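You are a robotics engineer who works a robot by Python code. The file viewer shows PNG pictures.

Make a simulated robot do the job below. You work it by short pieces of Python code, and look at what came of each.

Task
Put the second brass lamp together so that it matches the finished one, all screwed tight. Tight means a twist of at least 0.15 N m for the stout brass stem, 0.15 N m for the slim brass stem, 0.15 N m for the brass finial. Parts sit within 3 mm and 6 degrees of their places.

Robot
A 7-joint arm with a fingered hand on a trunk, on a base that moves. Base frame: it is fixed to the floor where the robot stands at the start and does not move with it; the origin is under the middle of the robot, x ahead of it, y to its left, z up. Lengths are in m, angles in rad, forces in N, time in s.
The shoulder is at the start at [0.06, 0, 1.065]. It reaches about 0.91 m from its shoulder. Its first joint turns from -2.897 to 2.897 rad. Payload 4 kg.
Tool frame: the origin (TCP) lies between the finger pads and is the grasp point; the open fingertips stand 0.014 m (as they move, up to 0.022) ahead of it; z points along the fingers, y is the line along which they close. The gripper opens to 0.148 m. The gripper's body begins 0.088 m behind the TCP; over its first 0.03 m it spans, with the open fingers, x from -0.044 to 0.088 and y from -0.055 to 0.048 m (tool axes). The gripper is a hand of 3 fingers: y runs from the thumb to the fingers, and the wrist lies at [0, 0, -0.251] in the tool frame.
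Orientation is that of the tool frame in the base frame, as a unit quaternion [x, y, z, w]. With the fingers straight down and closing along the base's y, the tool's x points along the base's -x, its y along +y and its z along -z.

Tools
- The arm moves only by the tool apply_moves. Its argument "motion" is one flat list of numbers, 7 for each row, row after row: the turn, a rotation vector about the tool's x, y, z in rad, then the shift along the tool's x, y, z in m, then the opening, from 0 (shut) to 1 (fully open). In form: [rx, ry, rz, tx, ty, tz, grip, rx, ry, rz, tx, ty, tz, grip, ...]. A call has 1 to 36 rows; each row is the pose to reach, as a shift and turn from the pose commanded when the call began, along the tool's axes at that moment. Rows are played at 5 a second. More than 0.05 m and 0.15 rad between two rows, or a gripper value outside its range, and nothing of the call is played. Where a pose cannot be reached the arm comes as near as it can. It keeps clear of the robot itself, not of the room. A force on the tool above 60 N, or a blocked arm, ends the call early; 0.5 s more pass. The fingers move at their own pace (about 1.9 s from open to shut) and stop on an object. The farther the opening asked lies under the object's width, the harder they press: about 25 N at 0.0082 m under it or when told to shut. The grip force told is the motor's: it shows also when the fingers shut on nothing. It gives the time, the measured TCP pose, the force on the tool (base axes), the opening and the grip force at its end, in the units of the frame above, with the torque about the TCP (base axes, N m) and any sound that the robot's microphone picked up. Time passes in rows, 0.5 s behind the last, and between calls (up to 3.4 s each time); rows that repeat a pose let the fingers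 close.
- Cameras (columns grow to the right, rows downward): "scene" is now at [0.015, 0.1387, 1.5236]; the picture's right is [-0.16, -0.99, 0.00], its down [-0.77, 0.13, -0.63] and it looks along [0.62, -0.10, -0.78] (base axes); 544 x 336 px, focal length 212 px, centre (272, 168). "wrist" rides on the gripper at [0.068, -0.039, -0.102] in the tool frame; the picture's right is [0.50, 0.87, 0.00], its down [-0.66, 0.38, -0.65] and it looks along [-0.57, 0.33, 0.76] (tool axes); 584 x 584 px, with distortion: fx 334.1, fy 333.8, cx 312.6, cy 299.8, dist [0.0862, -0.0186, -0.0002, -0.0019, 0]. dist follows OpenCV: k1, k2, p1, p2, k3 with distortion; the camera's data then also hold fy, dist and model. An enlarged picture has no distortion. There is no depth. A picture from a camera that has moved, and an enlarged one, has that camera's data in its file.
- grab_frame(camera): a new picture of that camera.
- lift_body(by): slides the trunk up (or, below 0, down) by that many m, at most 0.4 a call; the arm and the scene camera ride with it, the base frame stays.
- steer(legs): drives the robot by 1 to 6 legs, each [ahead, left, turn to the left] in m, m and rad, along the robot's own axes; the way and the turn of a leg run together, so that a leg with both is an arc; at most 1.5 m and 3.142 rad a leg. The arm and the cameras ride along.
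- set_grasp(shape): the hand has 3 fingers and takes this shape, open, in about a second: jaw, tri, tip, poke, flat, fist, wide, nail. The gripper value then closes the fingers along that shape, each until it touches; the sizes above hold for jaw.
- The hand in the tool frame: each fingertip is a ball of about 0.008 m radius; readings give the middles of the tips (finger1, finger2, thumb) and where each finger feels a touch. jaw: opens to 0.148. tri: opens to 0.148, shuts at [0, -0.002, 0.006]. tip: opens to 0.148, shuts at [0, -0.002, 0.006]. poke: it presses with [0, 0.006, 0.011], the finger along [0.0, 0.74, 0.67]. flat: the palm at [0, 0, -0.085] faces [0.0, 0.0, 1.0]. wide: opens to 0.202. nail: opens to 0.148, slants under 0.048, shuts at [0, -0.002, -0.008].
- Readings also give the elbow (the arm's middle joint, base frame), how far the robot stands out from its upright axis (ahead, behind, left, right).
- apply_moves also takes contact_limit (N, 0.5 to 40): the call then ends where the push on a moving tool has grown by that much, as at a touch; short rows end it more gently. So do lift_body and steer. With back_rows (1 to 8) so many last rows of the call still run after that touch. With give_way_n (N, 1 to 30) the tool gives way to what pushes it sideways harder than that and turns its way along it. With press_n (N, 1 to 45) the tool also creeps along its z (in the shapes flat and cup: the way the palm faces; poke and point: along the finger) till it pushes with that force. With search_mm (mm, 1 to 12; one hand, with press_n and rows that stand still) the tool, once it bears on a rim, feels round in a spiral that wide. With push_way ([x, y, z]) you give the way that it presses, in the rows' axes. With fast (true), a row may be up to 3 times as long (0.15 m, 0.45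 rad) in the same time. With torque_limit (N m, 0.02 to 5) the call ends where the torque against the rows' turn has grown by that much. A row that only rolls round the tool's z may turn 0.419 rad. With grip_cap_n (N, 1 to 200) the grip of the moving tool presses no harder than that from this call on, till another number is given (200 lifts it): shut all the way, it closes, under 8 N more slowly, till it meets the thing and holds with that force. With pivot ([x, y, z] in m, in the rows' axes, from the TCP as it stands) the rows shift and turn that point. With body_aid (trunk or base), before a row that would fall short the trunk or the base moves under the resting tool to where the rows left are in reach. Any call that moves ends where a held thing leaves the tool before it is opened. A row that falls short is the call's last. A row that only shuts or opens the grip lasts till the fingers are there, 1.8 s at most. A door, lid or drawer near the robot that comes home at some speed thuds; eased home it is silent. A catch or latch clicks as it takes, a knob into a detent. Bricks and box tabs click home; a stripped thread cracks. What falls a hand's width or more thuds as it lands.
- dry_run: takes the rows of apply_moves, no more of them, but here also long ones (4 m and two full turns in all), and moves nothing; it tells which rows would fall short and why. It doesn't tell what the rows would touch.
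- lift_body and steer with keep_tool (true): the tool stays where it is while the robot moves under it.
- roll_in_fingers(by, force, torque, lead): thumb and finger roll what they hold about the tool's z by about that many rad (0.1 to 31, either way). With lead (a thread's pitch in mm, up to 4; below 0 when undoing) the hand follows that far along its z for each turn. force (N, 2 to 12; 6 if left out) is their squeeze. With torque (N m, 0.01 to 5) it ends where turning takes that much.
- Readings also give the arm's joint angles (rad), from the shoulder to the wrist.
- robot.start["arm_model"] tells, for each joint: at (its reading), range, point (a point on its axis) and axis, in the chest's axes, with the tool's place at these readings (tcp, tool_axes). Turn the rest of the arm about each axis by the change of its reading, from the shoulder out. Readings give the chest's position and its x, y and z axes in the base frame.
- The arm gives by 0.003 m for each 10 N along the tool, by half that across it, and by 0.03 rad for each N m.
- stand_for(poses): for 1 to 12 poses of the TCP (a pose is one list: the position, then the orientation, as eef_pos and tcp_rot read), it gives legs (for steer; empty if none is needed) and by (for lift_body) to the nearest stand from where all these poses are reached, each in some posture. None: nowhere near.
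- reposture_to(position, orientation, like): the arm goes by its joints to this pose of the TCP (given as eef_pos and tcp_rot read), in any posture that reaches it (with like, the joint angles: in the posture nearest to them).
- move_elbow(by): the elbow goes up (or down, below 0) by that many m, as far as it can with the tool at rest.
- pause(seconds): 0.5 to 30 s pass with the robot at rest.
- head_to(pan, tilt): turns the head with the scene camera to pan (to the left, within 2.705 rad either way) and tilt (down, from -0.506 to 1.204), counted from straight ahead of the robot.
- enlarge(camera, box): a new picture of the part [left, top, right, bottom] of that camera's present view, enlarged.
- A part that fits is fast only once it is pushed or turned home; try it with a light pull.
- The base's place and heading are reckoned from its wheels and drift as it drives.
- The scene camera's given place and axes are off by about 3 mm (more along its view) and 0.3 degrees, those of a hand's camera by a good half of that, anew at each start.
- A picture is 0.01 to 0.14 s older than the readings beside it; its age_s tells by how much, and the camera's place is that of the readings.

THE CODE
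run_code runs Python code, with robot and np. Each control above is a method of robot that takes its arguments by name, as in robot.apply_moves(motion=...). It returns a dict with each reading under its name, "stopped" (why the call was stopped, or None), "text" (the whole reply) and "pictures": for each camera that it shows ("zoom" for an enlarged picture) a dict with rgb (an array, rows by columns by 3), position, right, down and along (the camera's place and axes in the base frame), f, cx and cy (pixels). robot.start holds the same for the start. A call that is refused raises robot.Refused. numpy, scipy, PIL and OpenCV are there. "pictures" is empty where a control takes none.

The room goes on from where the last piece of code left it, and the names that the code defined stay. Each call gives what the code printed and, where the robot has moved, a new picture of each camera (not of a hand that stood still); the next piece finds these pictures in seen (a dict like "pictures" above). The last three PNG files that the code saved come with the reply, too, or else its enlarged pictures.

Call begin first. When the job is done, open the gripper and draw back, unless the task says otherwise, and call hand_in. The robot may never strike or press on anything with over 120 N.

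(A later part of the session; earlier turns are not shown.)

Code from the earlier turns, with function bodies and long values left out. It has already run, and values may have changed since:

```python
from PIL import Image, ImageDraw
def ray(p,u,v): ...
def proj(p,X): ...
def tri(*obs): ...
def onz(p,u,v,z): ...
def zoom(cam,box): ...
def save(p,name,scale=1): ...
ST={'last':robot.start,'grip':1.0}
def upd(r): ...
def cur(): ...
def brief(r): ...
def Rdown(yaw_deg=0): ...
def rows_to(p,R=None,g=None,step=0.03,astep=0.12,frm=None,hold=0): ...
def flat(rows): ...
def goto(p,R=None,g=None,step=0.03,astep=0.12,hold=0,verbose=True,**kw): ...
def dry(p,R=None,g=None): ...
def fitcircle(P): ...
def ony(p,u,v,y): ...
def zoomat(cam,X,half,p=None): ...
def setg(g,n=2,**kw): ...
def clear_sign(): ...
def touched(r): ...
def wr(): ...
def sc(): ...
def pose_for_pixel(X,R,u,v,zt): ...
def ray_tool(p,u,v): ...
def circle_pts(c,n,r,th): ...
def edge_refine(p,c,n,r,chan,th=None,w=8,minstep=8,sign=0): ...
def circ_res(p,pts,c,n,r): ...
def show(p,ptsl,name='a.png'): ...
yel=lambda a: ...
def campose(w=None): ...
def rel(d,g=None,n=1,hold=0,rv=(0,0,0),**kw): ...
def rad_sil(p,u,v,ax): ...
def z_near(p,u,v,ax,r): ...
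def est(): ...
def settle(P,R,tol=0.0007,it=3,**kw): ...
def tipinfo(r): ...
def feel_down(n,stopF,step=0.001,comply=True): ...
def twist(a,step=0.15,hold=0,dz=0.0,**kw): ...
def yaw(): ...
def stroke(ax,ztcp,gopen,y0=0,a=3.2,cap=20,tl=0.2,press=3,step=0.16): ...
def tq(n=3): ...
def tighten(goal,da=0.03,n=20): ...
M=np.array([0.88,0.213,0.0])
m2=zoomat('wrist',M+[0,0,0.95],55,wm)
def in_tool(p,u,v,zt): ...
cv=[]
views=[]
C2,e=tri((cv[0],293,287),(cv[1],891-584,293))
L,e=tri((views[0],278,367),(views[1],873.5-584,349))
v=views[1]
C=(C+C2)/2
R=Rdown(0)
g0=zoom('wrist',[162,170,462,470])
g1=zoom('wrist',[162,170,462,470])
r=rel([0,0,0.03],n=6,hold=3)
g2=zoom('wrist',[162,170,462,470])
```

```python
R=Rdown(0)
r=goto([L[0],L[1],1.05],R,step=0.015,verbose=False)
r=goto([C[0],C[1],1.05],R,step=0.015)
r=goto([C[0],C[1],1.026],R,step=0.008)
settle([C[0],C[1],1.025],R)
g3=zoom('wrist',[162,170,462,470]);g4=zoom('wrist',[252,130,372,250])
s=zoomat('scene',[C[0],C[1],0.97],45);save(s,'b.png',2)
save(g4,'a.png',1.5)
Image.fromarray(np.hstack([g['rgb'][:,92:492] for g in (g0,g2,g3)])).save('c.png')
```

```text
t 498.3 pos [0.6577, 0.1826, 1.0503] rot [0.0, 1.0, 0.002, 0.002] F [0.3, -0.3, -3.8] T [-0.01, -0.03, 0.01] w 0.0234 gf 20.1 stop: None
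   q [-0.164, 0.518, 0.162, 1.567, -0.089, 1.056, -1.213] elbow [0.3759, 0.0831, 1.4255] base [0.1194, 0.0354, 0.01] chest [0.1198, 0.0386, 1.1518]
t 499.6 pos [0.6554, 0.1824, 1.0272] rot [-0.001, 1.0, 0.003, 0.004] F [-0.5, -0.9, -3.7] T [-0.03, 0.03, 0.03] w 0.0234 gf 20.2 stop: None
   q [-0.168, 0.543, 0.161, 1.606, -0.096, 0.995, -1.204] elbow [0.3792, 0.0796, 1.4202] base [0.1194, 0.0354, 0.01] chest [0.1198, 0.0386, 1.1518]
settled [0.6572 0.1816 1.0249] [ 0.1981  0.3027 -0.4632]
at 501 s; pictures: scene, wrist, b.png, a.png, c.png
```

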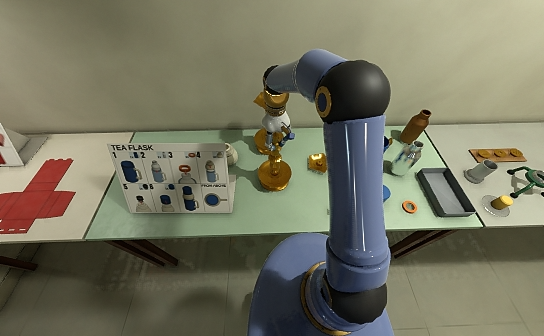

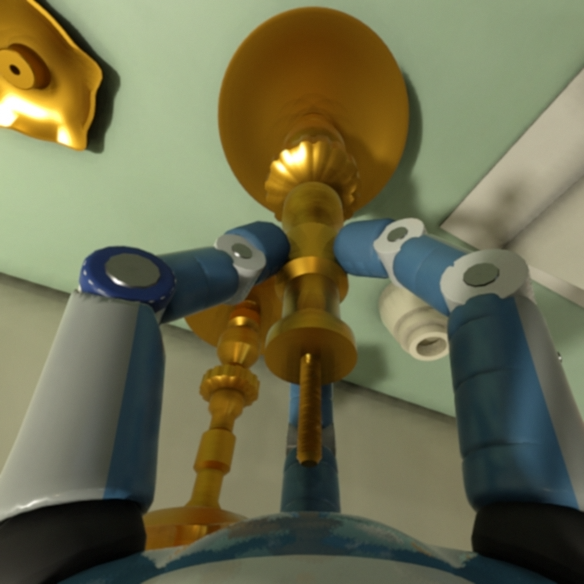

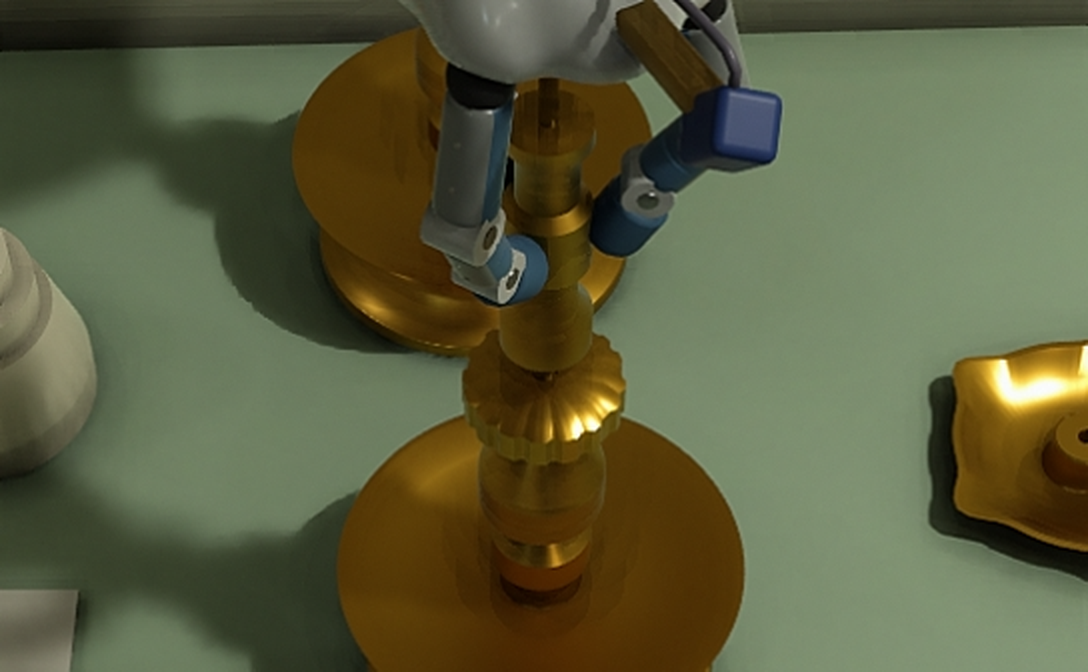

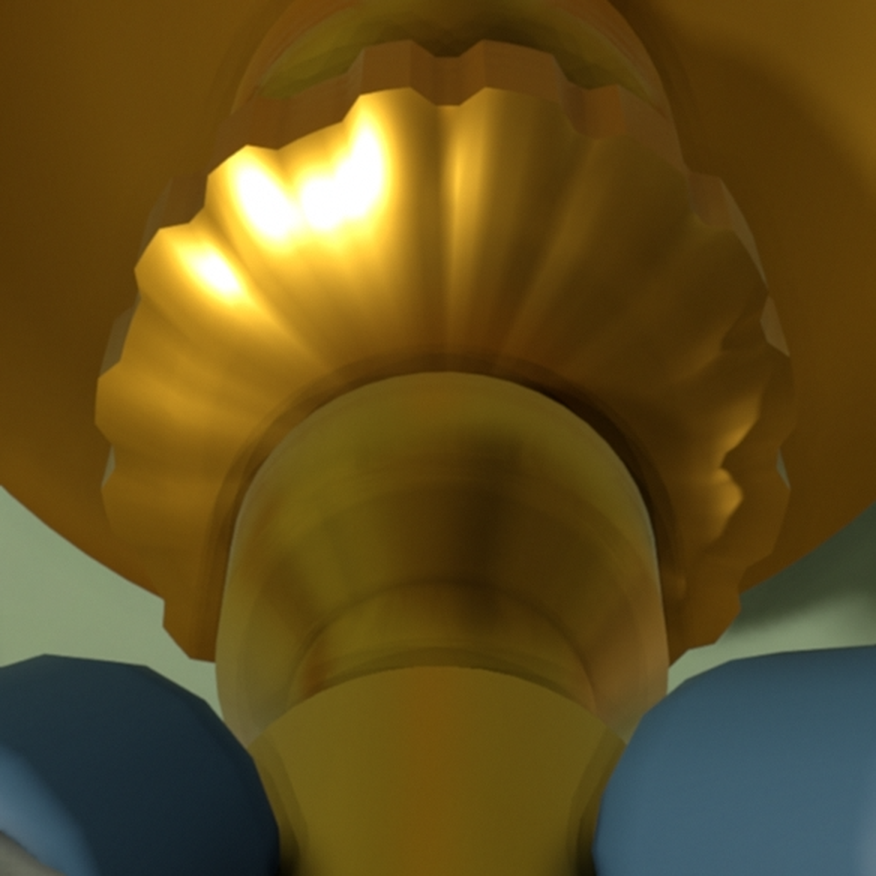

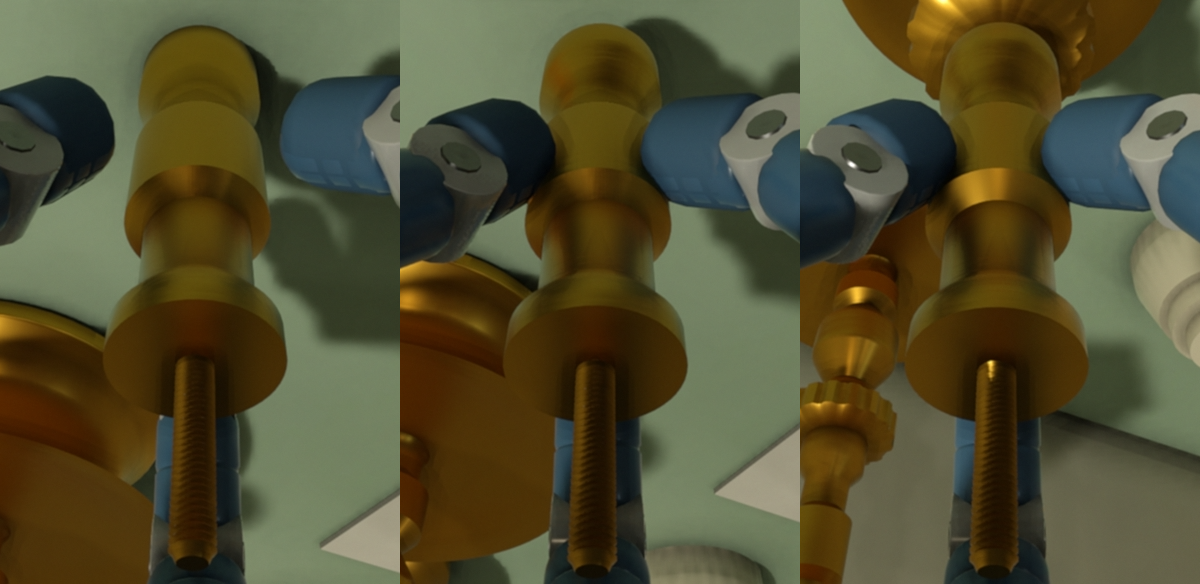

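```python
pts=[(443,372),(330,402),(560,405),(265,462),(622,468)]
zb_=campose(g4)[0][2]-0.0596
print(campose(g4)[0],cur()[0]);c,rr,e=fitcircle([onz(g4,u/1.5,v/1.5,zb_) for u,v in pts]);print(c,rr,e,C)
ct,rr,e=fitcircle([in_tool(g4,u/1.5,v/1.5,0.0596) for u,v in pts]);print('in tool',ct,rr)
print('collar in tool',in_tool(g3,996-800+92,362,-0.0366),'tip',in_tool(g3,995-800+92,568,-0.068))
print('before',in_tool(g1,596-400+92,362,-0.0366),in_tool(g1,595-400+92,567,-0.068),in_tool(g1,602-400+92,27,0.0596),in_tool(g3,1001-800+92,22,0.0596))
```

```text
[0.6577 0.1818 1.0252] [0.6568 0.1813 1.0247]
[0.6574 0.1825] 0.014834531935799712 2.172358312757026e-05 [0.6561 0.1824 0.9591]
in tool [-0.      0.0004] 0.014820068285719181
collar in tool [-0.0002 -0.0003 -0.0366] tip [ 0.0006 -0.0007 -0.068 ]
before [-0.0002 -0.0003 -0.0366] [ 0.0009 -0.0008 -0.068 ] [ 0.0119 -0.006   0.0596] [ 0.0129 -0.0069  0.0596]
at 501 s; pictures: none, as the robot has not moved
```

```python
r=rel([-0.0007,0.0002,0],hold=1)
r=feel_down(16,0.0)
g4=zoom('wrist',[252,130,372,250])
```

```text
[0.6561 0.182  1.0237] [-0.49, -0.16, -4.0] [0.5, 0.2, -3.8] [-0.03, -0.01, 0.01]
[0.6559 0.1822 1.0215] [-0.27, -0.1, -4.09] [-0.5, -0.4, -3.6] [-0.03, -0.03, 0.0]
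[0.6562 0.1826 1.0215] [0.42, -0.47, -4.32] [-0.8, -0.1, -4.1] [0.0, 0.01, -0.04]
[0.6559 0.1818 1.0201] [0.0, -0.11, -3.7] [-0.2, 0.1, -4.6] [-0.04, 0.01, 0.0]
[0.6568 0.1825 1.0196] [0.35, -0.08, -3.91] [-0.9, 0.2, -3.9] [0.0, 0.01, 0.02]
[0.6556 0.1826 1.0176] [0.06, 0.22, -4.04] [-0.3, -0.6, -4.5] [0.04, -0.02, 0.02]
[0.6554 0.1824 1.0167] [0.09, -0.02, -4.32] [1.1, -0.5, -4.0] [0.01, -0.01, 0.0]
[0.6555 0.1824 1.016 ] [-0.26, 0.15, -3.79] [-0.2, -0.4, -3.8] [0.01, -0.01, 0.01]
[0.6547 0.1829 1.0152] [0.04, -0.09, -4.0] [-0.2, -0.8, -3.4] [0.01, 0.03, 0.01]
[0.6555 0.1828 1.0141] [-0.1, -0.31, -3.79] [-0.2, -0.5, -4.0] [0.0, 0.02, -0.01]
[0.6555 0.1825 1.0133] [-0.13, -0.09, -3.99] [-0.2, -0.3, -3.5] [-0.03, 0.0, -0.01]
[0.6558 0.1818 1.0125] [-1.77, 0.17, -4.47] [-2.7, 0.6, -5.5] [0.01, 0.01, 0.0]
[0.6557 0.182  1.0124] [-1.25, -0.23, -2.69] [-1.9, -1.3, -2.4] [0.04, -0.01, 0.01]
[0.6554 0.1815 1.012 ] [1.75, 0.02, 0.45] [2.2, 0.2, 0.2] [-0.01, -0.06, 0.01]
at 517 s; pictures: scene, wrist, 772_zoom.png
```

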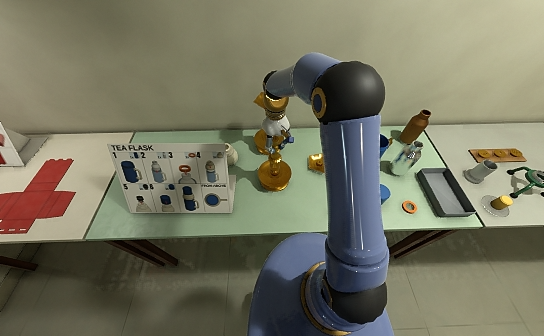

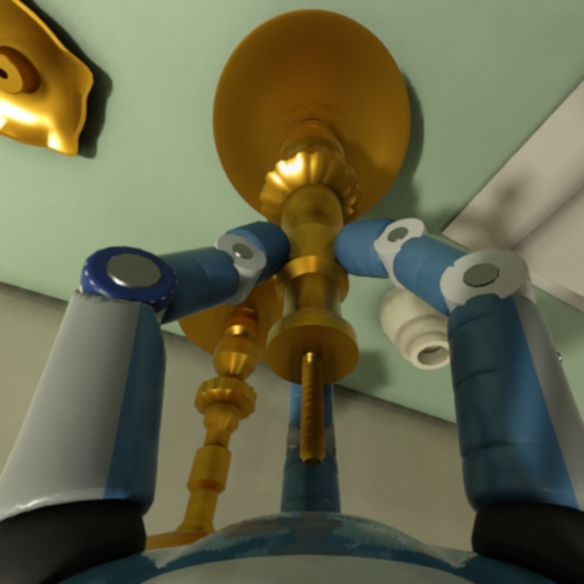

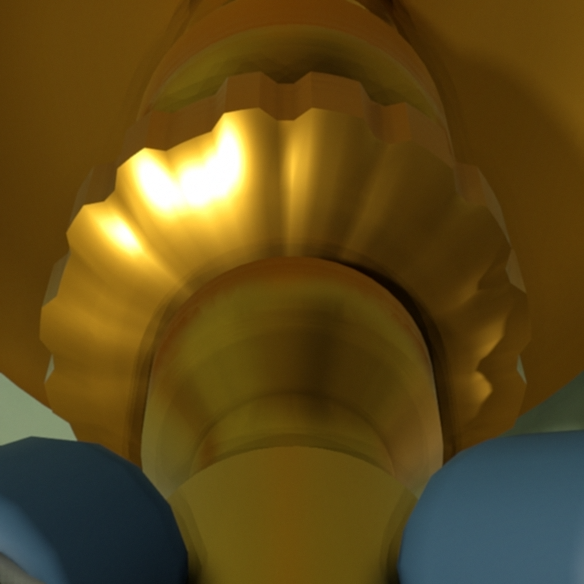

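```python
for k in range(3):
    r=twist(1.1,step=0.11,press_n=3,torque_limit=0.18)
    print(est()[0],yaw(),r['force'],r['torque'],r['stopped'],r.get('sound'))
    if r['stopped']:break
for i in range(5):
    r=rel([0,0,0.001],hold=2);print(est()[0],r.get('mean force'))
    if r['mean force'][2]<-8: break
n=i+1
r=rel([0,0,-0.001*n],n=n,hold=2);print(est()[0],r.get('mean force'))
```

```text
[0.6548 0.1822 1.0125] -63.34268846903741 [-0.3, 2.1, -1.8] [0.0, 0.0, 0.0] None None
[0.6551 0.1823 1.0118] -126.40893812593673 [-0.9, 1.8, -2.3] [-0.03, -0.01, 0.01] None None
[0.6551 0.1832 1.0116] 170.48248288118333 [2.6, 0.6, -2.4] [-0.03, 0.02, 0.03] None None
[0.6551 0.1832 1.0116] [2.25, 0.94, -1.71]
[0.6549 0.183  1.0118] [4.85, 1.81, -4.09]
[0.655  0.1831 1.012 ] [3.45, 0.59, -6.22]
[0.6553 0.1827 1.0127] [2.81, 1.73, -8.5]
[0.6554 0.1828 1.0123] [3.12, 1.94, -2.21]
at 530 s; pictures: scene, wrist
```

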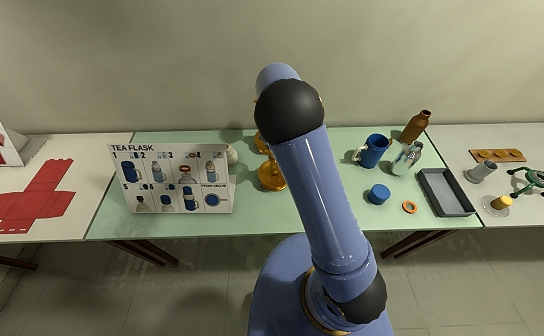

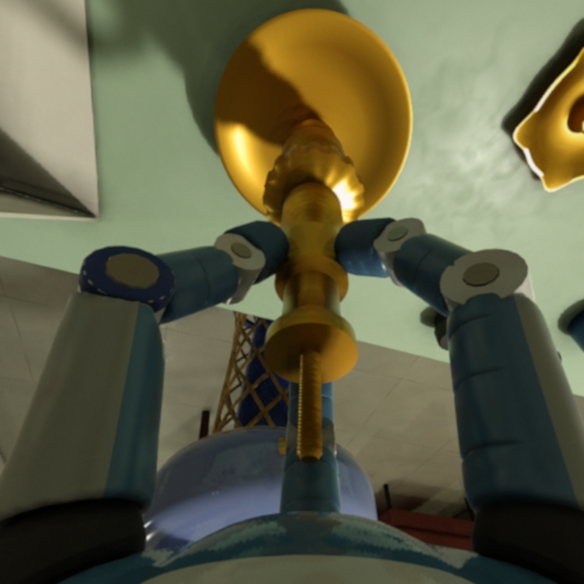

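```python
zt=1.0115
for k in range(8):
    r=stroke(C,zt,0.29,a=2.8,step=0.09,cap=16,tl=0.15,press=2)
    zt=max(zt-0.00125*2.8/6.283,1.0075)
    if r['stopped']:break
print(r['text'])
```

```text
F0 [-0.68, 1.01, -0.01] z0 [0.6564 0.1824 1.011 ] -> [0.6544 0.1824 1.0099] yaw -160.4 F [-0.8, 1.1, 1.5] T [0.0, -0.03, 0.03] w 0.0248 None None
F0 [-0.43, 0.17, -0.24] z0 [0.6567 0.1821 1.0109] -> [0.6551 0.1827 1.0099] yaw -160.4 F [-3.2, 1.0, 3.1] T [0.0, 0.02, 0.03] w 0.0244 None None
F0 [-1.7, 0.7, 0.26] z0 [0.6559 0.1825 1.0104] -> [0.6557 0.1833 1.0087] yaw -160.3 F [0.5, 1.6, 0.7] T [-0.02, 0.0, 0.0] w 0.0251 None None
F0 [-0.81, 0.35, 0.0] z0 [0.655  0.1833 1.0092] -> [0.6549 0.1825 1.0078] yaw -160.2 F [0.2, -0.2, 1.7] T [0.0, -0.04, 0.04] w 0.0238 None None
F0 [-0.74, 0.82, -0.29] z0 [0.6556 0.1834 1.0086] -> [0.6553 0.1818 1.0073] yaw -160.3 F [0.0, -3.7, 1.2] T [-0.08, -0.06, 0.04] w 0.0254 None None
F0 [-0.38, -0.58, 0.06] z0 [0.6553 0.1825 1.0093] -> [0.6562 0.1831 1.0085] yaw -160.7 F [1.8, 0.0, 3.6] T [0.03, -0.01, 0.01] w 0.0221 None None
F0 [1.76, -0.93, -0.11] z0 [0.6559 0.182  1.0077] -> [0.6558 0.1829 1.0059] yaw -160.4 F [-1.6, -0.8, 2.8] T [0.02, 0.01, 0.01] w 0.0232 None None
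F0 [0.01, -1.07, 0.24] z0 [0.6561 0.1823 1.0073] -> [0.6548 0.1833 1.0057] yaw -160.2 F [-3.2, 1.0, 2.3] T [0.02, 0.01, 0.07] w 0.0221 None None
time_s: 640.7
eef_pos: [0.6547, 0.1837, 1.0059]
tcp_rot: [0.985, 0.172, 0.001, -0.002]
force: [-3.2, 1.0, 2.3]
torque: [0.02, 0.01, 0.07]
grip_width: 0.0221
grasp_force: 15.8
shape: tip
fingertips: [[0.0172, 0.0101, 0.0055], [-0.0161, 0.01, 0.0046], [-0.0005, -0.0182, 0.0055]]
touch: [[0.0133, 0.0073, 0.0053], [-0.0118, 0.0073, 0.0052], [0.0014, -0.0132, 0.0059]]
joint angles: [-0.487, 0.586, -0.281, 1.627, 0.194, 0.955, 1.374]
elbow: [0.3739, 0.1343, 1.4155]
joints allow a turn about the tool's z of: [2.269, -5.236]
trunk travel left (down, up): [-0.587, 0.003]
robot x, y, heading: [0.1194, 0.0354, 0.01]
stands out: [0.613, 0.333, 0.329, 0.301]
chest position: [0.1198, 0.0378, 1.1517]
chest axes: [[0.9999, 0.0103, 0.0004], [-0.0103, 0.9999, -0.0002], [-0.0004, 0.0002, 1.0]]
head pan, tilt: [0.0, 0.949]
at 641 s; pictures: scene, wrist
```

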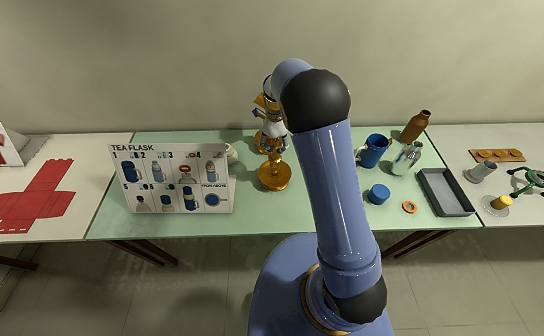

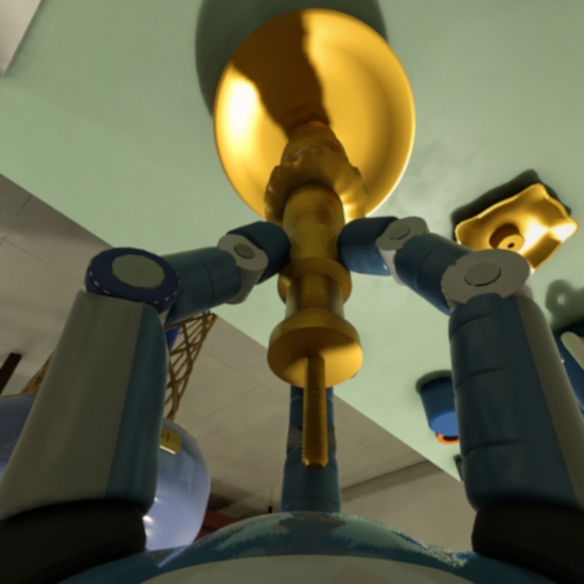

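```python
def regrip(ax,ztcp,gopen,y0=0,cap=20):
    setg(gopen,n=1)
    cy=yaw(); cy=cy-360 if cy>90 else cy
    twist(np.radians(cy-y0),step=0.35)
    for i in range(2):
        p,Rm=est();d=np.array([ax[0],ax[1],ztcp])-p;rv=(Rdown(y0)*Rm.inv()).as_rotvec()
        if np.linalg.norm(d)<0.0008 and np.linalg.norm(rv)<0.006:break
        rel(d*0.7,rv=rv*0.7,hold=1)
    setg(0.0,n=1,grip_cap_n=6)
    r=setg(0.0,n=5,grip_cap_n=cap);print('regrip',est()[0],r.get('mean force'),r['grasp_force'])
regrip(C,1.007,0.29,cap=22)
for i in range(9):
    r=twist(0.3,step=0.06,torque_limit=0.15,hold=1);T_,F_=tq(2)
    print(round(yaw(),1),T_,F_,r['stopped'],r.get('sound'))
    if r['stopped'] or T_[2]>0.13: break
```

```text
regrip [0.6563 0.182  1.006 ] [0.25, -0.78, -0.12] 15.2
-16.7 [-0.055  0.01   0.115] [-0.86 -3.45 -0.12] None None
-33.8 [-0.01   0.025  0.15 ] [-2.345 -3.315  0.03 ] None None
at 653 s; pictures: scene, wrist
```

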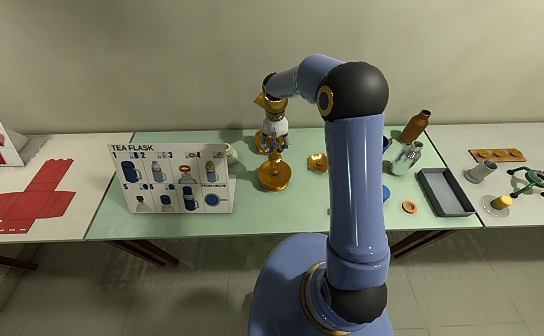

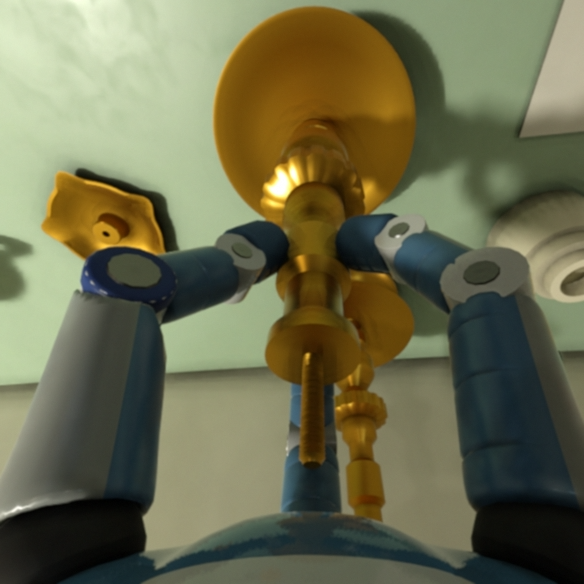

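```python
r=rel([-0.0004,-0.0006,0],hold=2,grip_cap_n=28);print(r['mean force'],r['grasp_force'])
a=zoom('wrist',[252,130,372,250])
def tighten(goal,da=0.03,n=20):
    for i in range(n):
        F=np.array(ST['last'].get('mean force') or ST['last']['force'])
        dxy=np.where(np.abs(F[:2])>1.8,np.sign(F[:2])*0.0003,0)
        r=rel([dxy[0],dxy[1],0],rv=[0,0,-da],hold=1);T,F=tq()
        print(round(yaw(),1),'T',T,'F',F,r['stopped'],r.get('sound'),r['grasp_force'])
        if T[2]>=goal or r['stopped']: break
tighten(0.28,da=0.06,n=10)
b=zoom('wrist',[252,130,372,250])
Image.fromarray(np.hstack([a['rgb'],b['rgb']])).save('a.png')
```

```text
[-1.53, -1.34, 0.01] 25.6
-37.0 T [0.01   0.0067 0.2   ] F [-1.1233 -0.95   -0.1633] None None 25.2
-40.5 T [ 0.0033 -0.0033  0.2067] F [-1.6533 -2.1367 -0.05  ] None None 25.1
-43.7 T [ 0.0167 -0.0233  0.22  ] F [-1.5667 -0.7667 -0.28  ] None None 25.0
-47.2 T [ 0.0033 -0.0267  0.26  ] F [-1.7067 -0.7033 -0.1567] None None 24.9
-50.6 T [ 0.0167 -0.0133  0.2833] F [-1.8667 -0.8767 -0.0433] None None 24.7
at 666 s; pictures: scene, wrist, a.png
```

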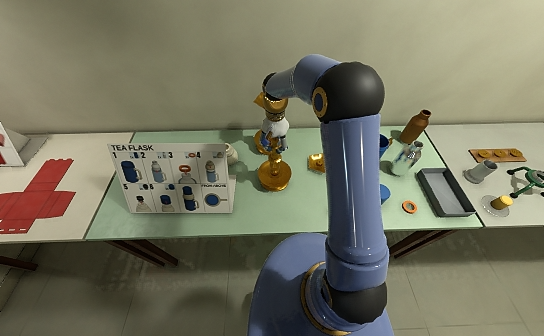

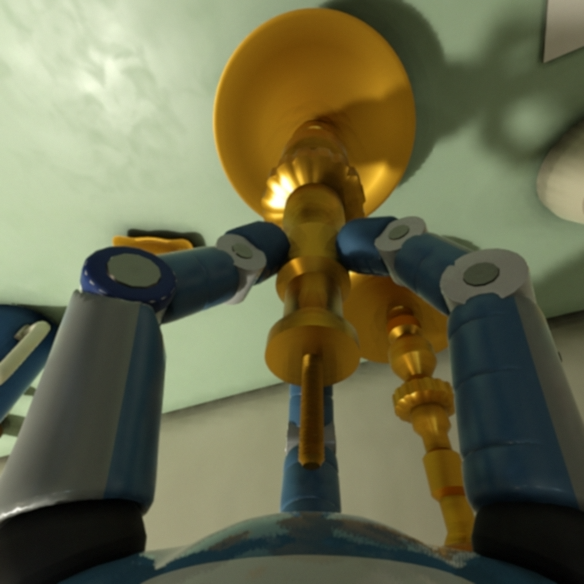

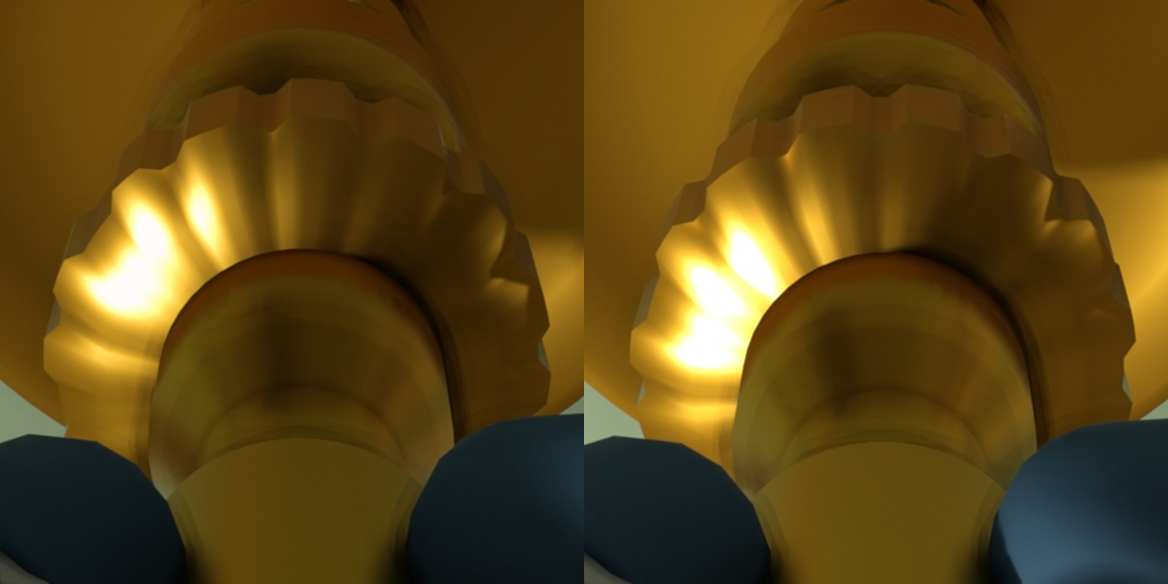

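```python
r=setg(0.40,n=2);brief(r)
r=rel([0,0,0.12],n=8);brief(r)
D=np.array([C[0],C[1],1.075])
views=[]
for yw in (-30,-150,70):
    r=goto([D[0],D[1],1.125],Rdown(yw),g=0.5,hold=1,astep=0.15,verbose=False)
    views.append(zoomat('wrist',D-[0,0,0.012],55))
```

```text
t 667.9 pos [0.6564, 0.1811, 1.0068] rot [0.432, 0.902, -0.003, -0.001] F [-0.2, 0.2, -0.5] T [0.0, 0.02, 0.04] w 0.0595 gf 0.1 stop: None
   q [-0.173, 0.579, 0.152, 1.613, -0.105, 0.963, -0.305] elbow [0.3891, 0.0848, 1.4135] base [0.1194, 0.0354, 0.01] chest [0.1203, 0.0377, 1.1516]
t 670.5 pos [0.6564, 0.18, 1.1253] rot [0.432, 0.902, -0.003, -0.001] F [-0.1, 0.2, -0.1] T [-0.01, 0.01, -0.01] w 0.0597 gf 0.2 stop: None
   q [-0.162, 0.454, 0.168, 1.431, -0.079, 1.271, -0.33] elbow [0.3557, 0.0728, 1.4376] base [0.1194, 0.0354, 0.01] chest [0.1203, 0.0376, 1.1516]
at 679 s; pictures: scene, wrist, 923_zoom.png, 926_zoom.png, 929_zoom.png
```

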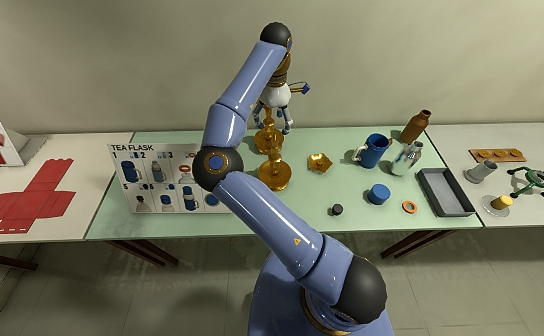

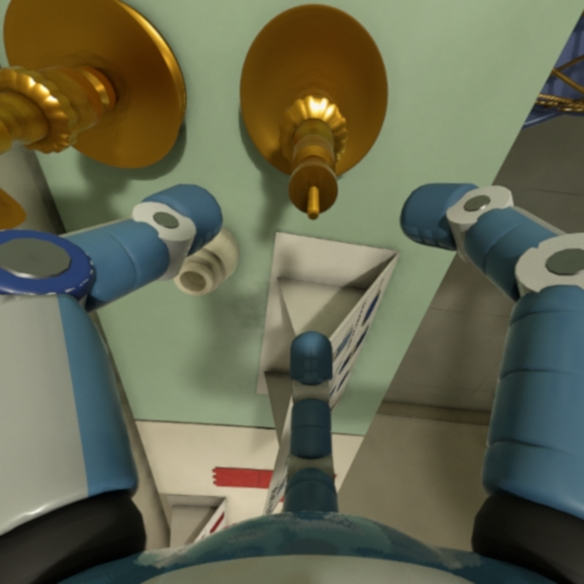

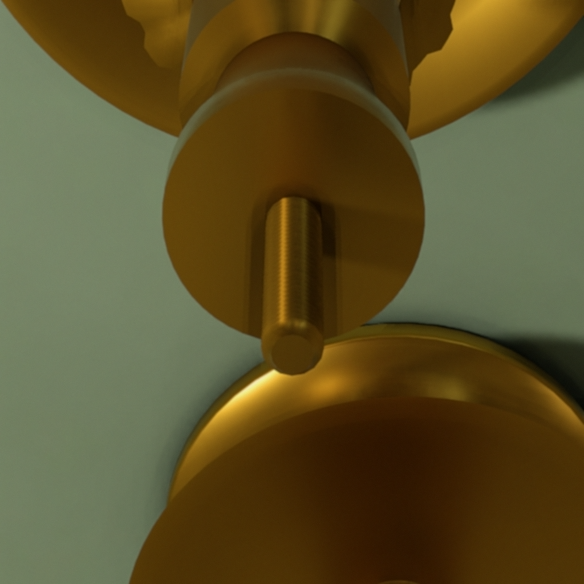

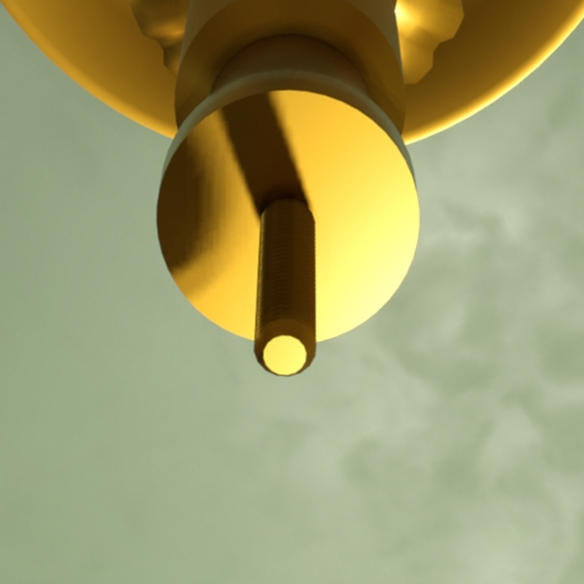

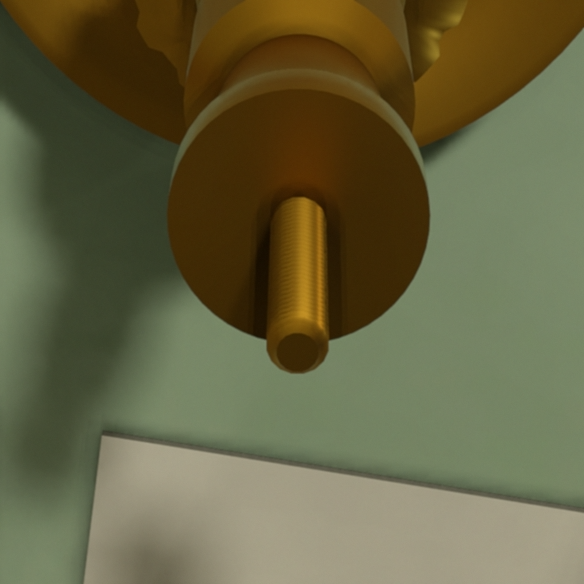

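```python
brief(ST['last'])
uv=[(293,354),(285,355),(297,352)]
D,e=tri(*[(p,*x) for p,x in zip(views,uv)]);print(D,e)
print('collar',tri(*[(p,*x) for p,x in zip(views,[(294,213),(288,217),(299,214)])]))
r=twist(-np.radians(260),step=0.2);brief(r)
r=goto([0.68,0.17,1.24],Rdown(-30),g=1.0,hold=1)
M=np.array([0.88,0.213,1.07])
ma=zoomat('wrist',M,90)
```

```text
t 679.0 pos [0.6547, 0.1836, 1.1255] rot [-0.576, 0.817, -0.001, 0.001] F [0.2, -0.3, -0.3] T [-0.02, -0.01, 0.0] w 0.074 gf 0.1 stop: None
   q [-1.042, 1.23, -1.831, 1.44, 1.253, 1.855, 3.007] elbow [0.3678, 0.2926, 1.276] base [0.1193, 0.0354, 0.01] chest [0.1202, 0.0377, 1.1514]
[0.6558 0.1823 1.0769] [0.0003, 0.0003, 0.0003]
collar (array([0.6556, 0.1823, 1.0456]), [0.0003, 0.0001, 0.0003])
t 684.2 pos [0.6564, 0.1842, 1.1255] rot [0.259, 0.966, 0.001, 0.003] F [-0.6, 0.0, -0.3] T [0.01, -0.02, 0.02] w 0.074 gf 0.0 stop: None
   q [-0.906, 0.613, -0.963, 1.44, 0.504, 1.347, -1.117] elbow [0.3333, 0.1884, 1.4135] base [0.1194, 0.0354, 0.01] chest [0.1203, 0.0379, 1.1512]
t 685.6 pos [0.6782, 0.1689, 1.2389] rot [0.259, 0.966, -0.002, -0.001] F [-0.5, 0.5, -0.2] T [0.04, 0.03, 0.02] w 0.1479 gf 0.0 stop: None
   q [-0.707, 0.648, -0.948, 0.976, 0.518, 1.731, -1.08] elbow [0.364, 0.1613, 1.4113] base [0.1194, 0.0354, 0.01] chest [0.1191, 0.0382, 1.151]
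at 686 s; pictures: scene, wrist, 934_zoom.png
```

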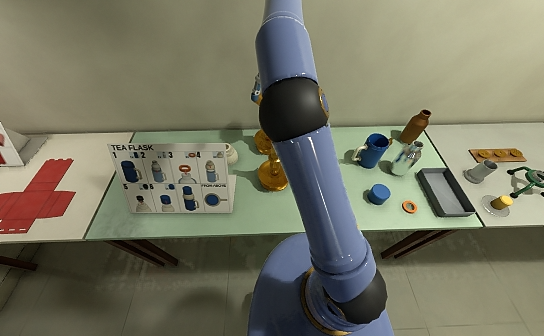

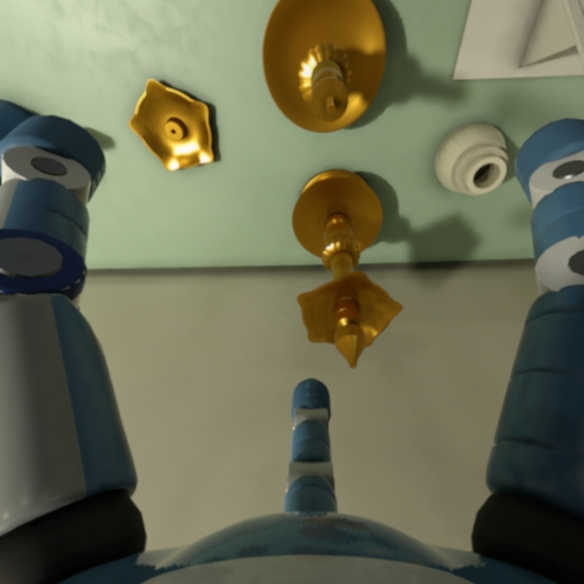

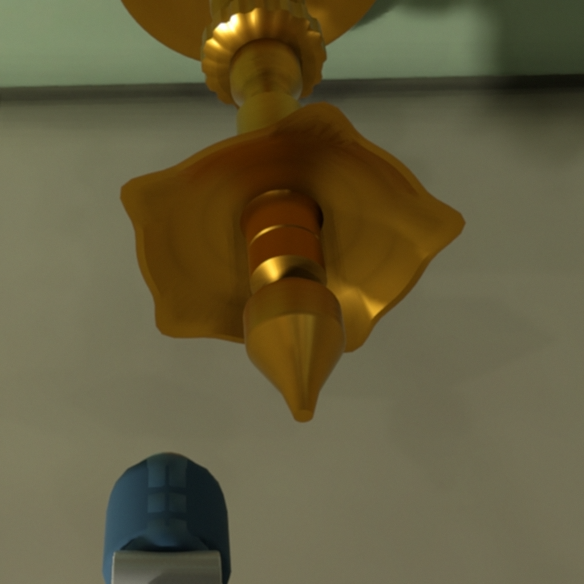

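```python
def penta(P):
    P=np.array(P)[:,:2];c,rr,e=fitcircle(P);a=np.arctan2(P[:,1]-c[1],P[:,0]-c[0])
    return c,rr,np.degrees(a),np.degrees(np.angle(np.exp(5j*a).mean()))/5
print('model',penta([onz(ma,u,v,1.067) for u,v in [(122,188),(326,102),(465,223),(356,349),(163,335)]]))
print('finial tip',onz(ma,303,417,1.135),onz(ma,303,417,1.14),onz(ma,303,417,1.13))
O=np.array([0.742,-0.035,0.802])
r=goto([0.66,0.05,1.20],Rdown(-30),g=0.4,verbose=False)
r=goto([0.72,-0.03,1.0],Rdown(-30),verbose=False)
r=upd(robot.move_elbow(by=0.05))
views=[]
r=goto([O[0],O[1],0.92],Rdown(-120),hold=1,astep=0.15)
views.append(zoomat('wrist',O,125))
r=goto([O[0],O[1],0.92],Rdown(0),hold=1,astep=0.15)
views.append(zoomat('wrist',O,125))
```

```text
model (array([0.8605, 0.208 ]), np.float64(0.06141946988613166), array([-115.3193,  171.9312,  100.2322,   30.1451,  -42.7728]), np.float64(28.84296417031441))
finial tip [0.8673 0.2088 1.135 ] [0.8609 0.2079 1.14  ] [0.8737 0.2098 1.13  ]
t 693.1 pos [0.7409, -0.0351, 0.9198] rot [0.867, 0.498, 0.0, -0.003] F [1.3, -0.8, 0.6] T [-0.04, 0.03, 0.02] w 0.0585 gf 0.1 stop: None
   q [-0.255, 1.018, -0.702, 1.314, 0.688, 1.059, -0.012] elbow [0.4755, 0.0926, 1.3037] base [0.1194, 0.0354, 0.01] chest [0.1194, 0.0379, 1.1512]
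t 696.3 pos [0.7416, -0.0352, 0.92] rot [-0.003, 1.0, 0.001, 0.0] F [0.1, 0.0, 0.6] T [-0.04, -0.01, -0.04] w 0.0585 gf 0.0 stop: None
   q [-0.017, 0.913, -0.265, 1.314, 0.26, 0.948, -1.868] elbow [0.4693, 0.0365, 1.335] base [0.1194, 0.0354, 0.01] chest [0.1195, 0.038, 1.1518]
at 696 s; pictures: scene, wrist, 941_zoom.png, 944_zoom.png
```

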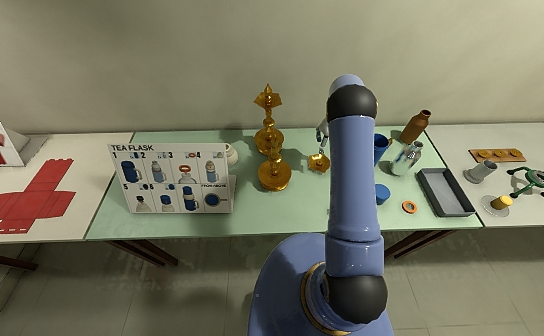

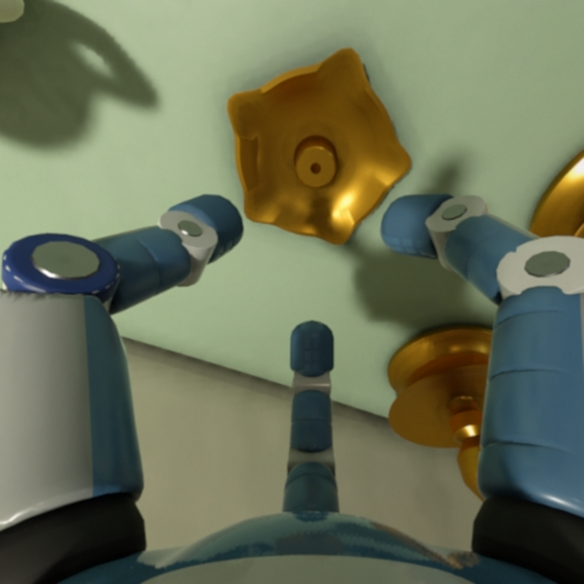

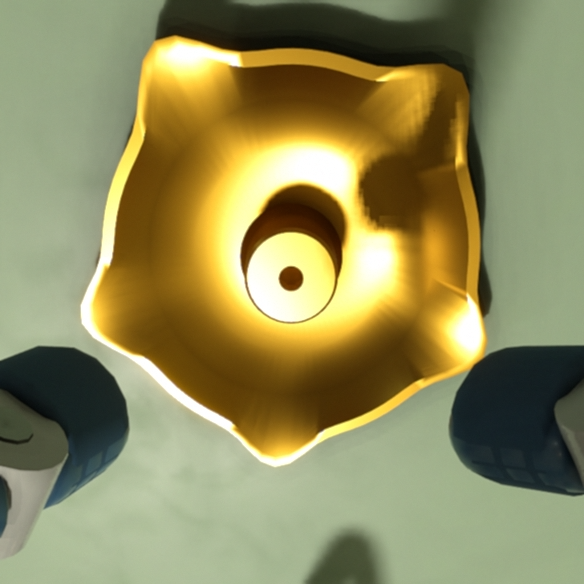

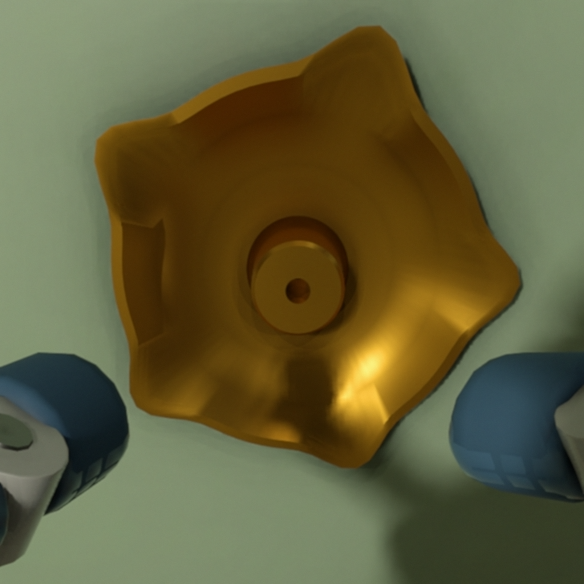

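```python
O,e=tri((views[0],291,278),(views[1],298,291));print(O,e)
t0=[(155,41),(460,70),(484,357),(276,466),(82,320)];t1=[(99,137),(374,27),(521,281),(355,467),(137,408)]
for z in (0.795,0.80,0.805):
    print(z,penta([onz(views[0],u,v,z) for u,v in t0]),penta([onz(views[1],u,v,z) for u,v in t1]))
for z in (0.782,0.785,0.788): print(z,'foot',fitcircle([onz(views[1],u,v,z) for u,v in [(247,268),(297,215),(349,268)]]),fitcircle([onz(views[0],u,v,z) for u,v in [(240,258),(292,204),(342,255)]]))
print('hub',fitcircle([onz(views[1],u,v,O[2]-0.001) for u,v in [(251,288),(298,240),(346,288),(298,335)]]))
r=goto([O[0],O[1],0.83],Rdown(0),g=0.25,hold=1,step=0.015)
settle([O[0],O[1],0.825],Rdown(0))
pf=zoomat('wrist',O,100)
```

```text
[ 0.7418 -0.0329  0.8043] [0.0002, 0.0002]
0.795 (array([ 0.7418, -0.0347]), np.float64(0.0632262258126103), array([ 120.9865,   49.7594,  -23.1648,  -94.9371, -167.8492]), np.float64(-23.041024947470472)) (array([ 0.7438, -0.032 ]), np.float64(0.06280671390251284), array([ -96.2362, -166.046 ,  121.6751,   48.4425,  -22.9359]), np.float64(-23.019922438333854))
0.8 (array([ 0.7419, -0.033 ]), np.float64(0.06183968577286587), array([ 120.9865,   49.7594,  -23.1648,  -94.9371, -167.8492]), np.float64(-23.041024947470476)) (array([ 0.7423, -0.0329]), np.float64(0.061426346563993484), array([ -96.2362, -166.046 ,  121.6751,   48.4425,  -22.9359]), np.float64(-23.019922438333833))
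0.805 (array([ 0.7419, -0.0313]), np.float64(0.06045314573310637), array([ 120.9865,   49.7594,  -23.1648,  -94.9371, -167.8492]), np.float64(-23.041024947470476)) (array([ 0.7408, -0.0338]), np.float64(0.06004597922547514), array([ -96.2362, -166.046 ,  121.6751,   48.4425,  -22.9359]), np.float64(-23.01992243833383))
0.782 foot (array([ 0.7434, -0.032 ]), np.float64(0.015101819796718482), np.float64(4.94947282104647e-15)) (array([ 0.7415, -0.0349]), np.float64(0.015057055103984444), np.float64(6.083750168656131e-15))
0.785 foot (array([ 0.7425, -0.0325]), np.float64(0.014913439508168544), np.float64(2.2244418047764747e-15)) (array([ 0.7415, -0.0339]), np.float64(0.014869622882766874), np.float64(5.369537747415843e-15))
0.788 foot (array([ 0.7417, -0.0331]), np.float64(0.014725059219656767), np.float64(1.9755964394925903e-15)) (array([ 0.7415, -0.033 ]), np.float64(0.014682190661581034), np.float64(1.4221844529912205e-15))
hub (array([ 0.7418, -0.0329]), np.float64(0.012948346095652803), np.float64(8.096285436035402e-05))
t 698.2 pos [0.7433, -0.0322, 0.8307] rot [-0.001, 1.0, 0.0, 0.0] F [0.2, -0.3, 0.1] T [0.01, 0.02, 0.02] w 0.0376 gf 0.0 stop: None
   q [-0.014, 1.087, -0.253, 1.281, 0.311, 0.81, -1.887] elbow [0.4931, 0.0383, 1.2803] base [0.1194, 0.0354, 0.01] chest [0.1203, 0.0375, 1.1529]
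settled [ 0.7418 -0.0325  0.8253] [-0.0263 -0.0094  0.0187]
at 699 s; pictures: scene, wrist, 952_zoom.png
```

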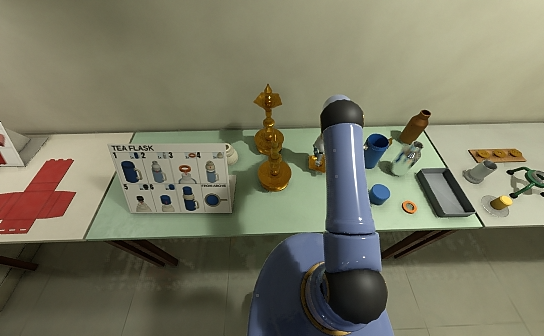

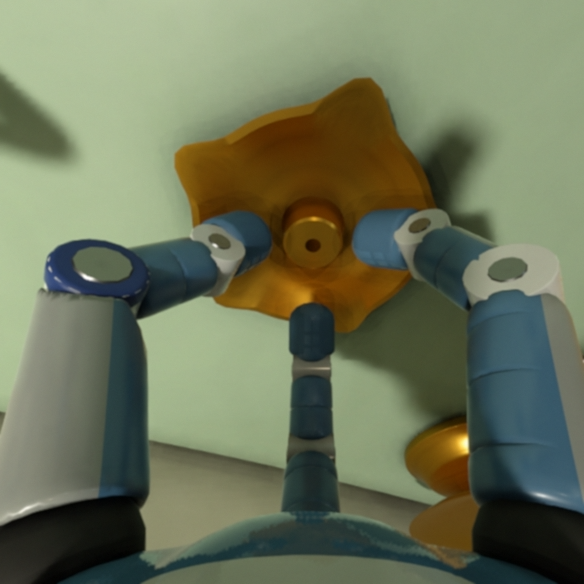

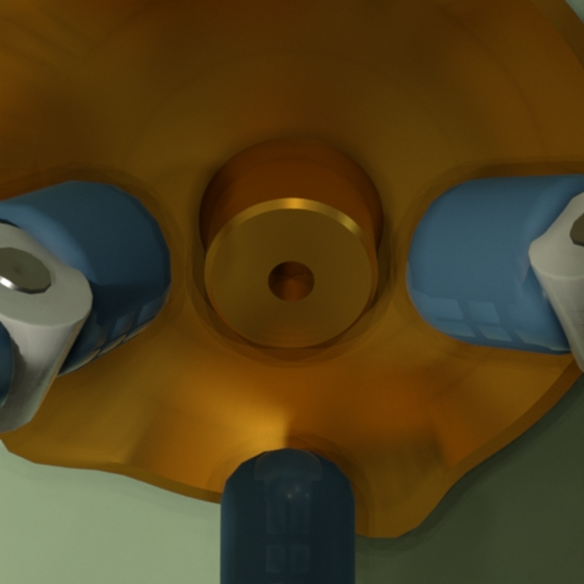

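```python
print(tri((views[0],291,278),(views[1],298,291),(pf,291,281)))
r=rel([0,0,-0.012],n=6,hold=1);print(est()[0],r.get('touch'))
for i in range(10):
    r=rel([0,0,-0.001]);p=est()[0];print(p,r['force'],r.get('touch'))
    if touched(r) or p[2]<0.8058: break
g0=zoom('wrist',[212,170,412,370])
```

```text
(array([ 0.7418, -0.0331,  0.8031]), [0.0002, 0.0006, 0.0004])
[ 0.7421 -0.0341  0.8135] None
[ 0.7428 -0.0335  0.8118] [0.3, 0.6, 0.3] None
[ 0.7429 -0.0335  0.8118] [-0.4, 0.8, 0.5] None
[ 0.7435 -0.0336  0.8097] [-0.6, -0.1, 0.5] None
[ 0.743  -0.0336  0.8092] [0.4, -0.8, -0.3] None
[ 0.7416 -0.0336  0.8083] [0.3, 0.4, -0.5] None
[ 0.7417 -0.0336  0.8081] [-0.3, 0.7, 0.1] None
[ 0.7421 -0.0337  0.8065] [-0.2, 1.3, -0.2] None
[ 0.7424 -0.0336  0.8061] [-0.2, -0.2, 0.0] None
[ 0.7425 -0.0336  0.806 ] [0.1, 0.5, -0.5] None
[ 0.7419 -0.0331  0.804 ] [-0.2, 0.7, 0.2] None
at 706 s; pictures: scene, wrist, 976_zoom.png
```

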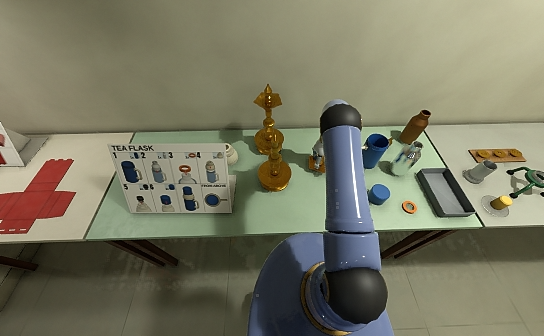

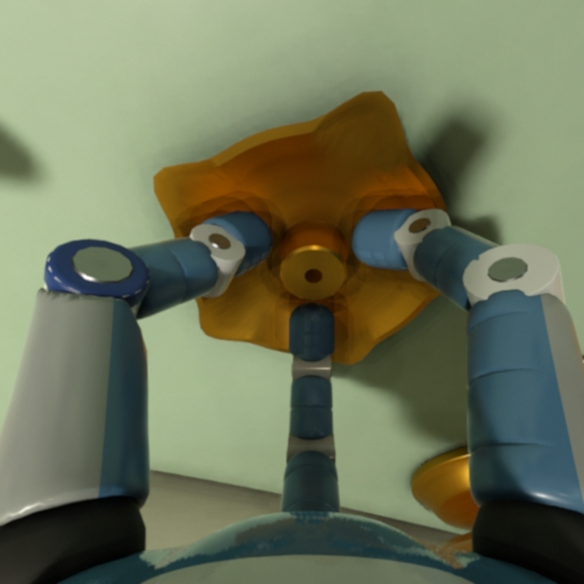

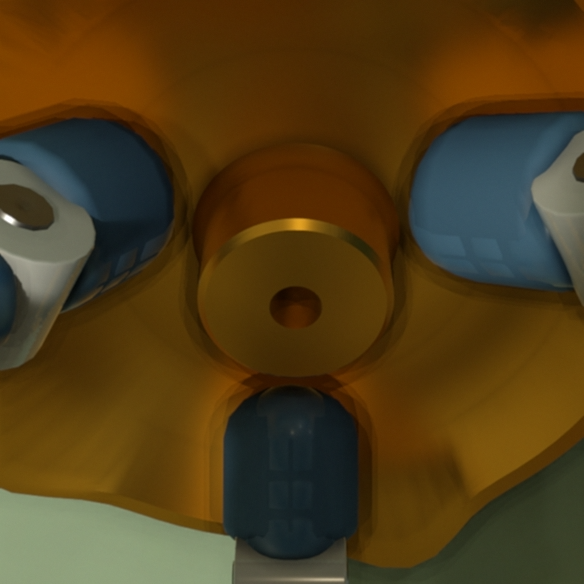

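```python
r=setg(0.0,n=3,grip_cap_n=5);tipinfo(r)
r=setg(0.0,n=6,grip_cap_n=20);tipinfo(r);brief(r)
g1=zoom('wrist',[212,170,412,370]);print(est()[0])
r=rel([0,0,0.03],n=8,hold=3);brief(r);tipinfo(r);print(r['mean force'])
g2=zoom('wrist',[212,170,412,370])
Image.fromarray(np.hstack([g['rgb'] for g in (g1,g2)])).save('a.png')
```

```text
w 0.0241 gf 4.1 tips [[0.0171, 0.0105, 0.0058], [-0.0158, 0.0094, 0.0056], [-0.0004, -0.0192, 0.0046]] touch [[0.0123, 0.0069, 0.0063], [-0.0114, 0.0055, 0.0059], [0.0017, -0.0127, 0.0046]]
   touch circle (array([0.0008, 0.0005]), np.float64(0.013190424982465504))
w 0.0237 gf 15.9 tips [[0.0156, 0.0092, 0.0046], [-0.0149, 0.008, 0.0055], [0.0002, -0.0181, 0.0056]] touch [[0.0118, 0.0065, 0.0051], [-0.0093, 0.0059, 0.0051], [0.0007, -0.0134, 0.0046]]
   touch circle (array([ 0.0014, -0.0008]), np.float64(0.012650513351912581))
t 709.3 pos [0.7426, -0.0322, 0.8016] rot [-0.001, 1.0, 0.0, 0.0] F [-0.4, 0.7, 0.3] T [-0.04, -0.03, -0.03] w 0.0237 gf 15.9 stop: None
   q [-0.003, 1.14, -0.237, 1.267, 0.312, 0.77, -1.888] elbow [0.5024, 0.0374, 1.2623] base [0.1194, 0.0354, 0.01] chest [0.1205, 0.0375, 1.1529]
[ 0.7429 -0.0328  0.803 ]
t 711.6 pos [0.741, -0.0323, 0.8339] rot [-0.001, 1.0, 0.0, 0.0] F [0.2, 0.2, -3.2] T [-0.01, 0.01, -0.01] w 0.023 gf 20.1 stop: None
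   q [-0.007, 1.072, -0.243, 1.299, 0.297, 0.806, -1.881] elbow [0.4926, 0.0339, 1.2842] base [0.1194, 0.0354, 0.01] chest [0.1205, 0.0374, 1.1529]
w 0.023 gf 20.1 tips [[0.0156, 0.0092, 0.0046], [-0.0149, 0.008, 0.0055], [0.0002, -0.0181, 0.0056]] touch [[0.0127, 0.0062, 0.0048], [-0.0101, 0.0053, 0.0043], [0.0011, -0.0129, 0.0053]]
   touch circle (array([ 0.0015, -0.0001]), np.float64(0.01281829783077614))
[0.11, -0.3, -2.6]
at 712 s; pictures: scene, wrist, a.png
```

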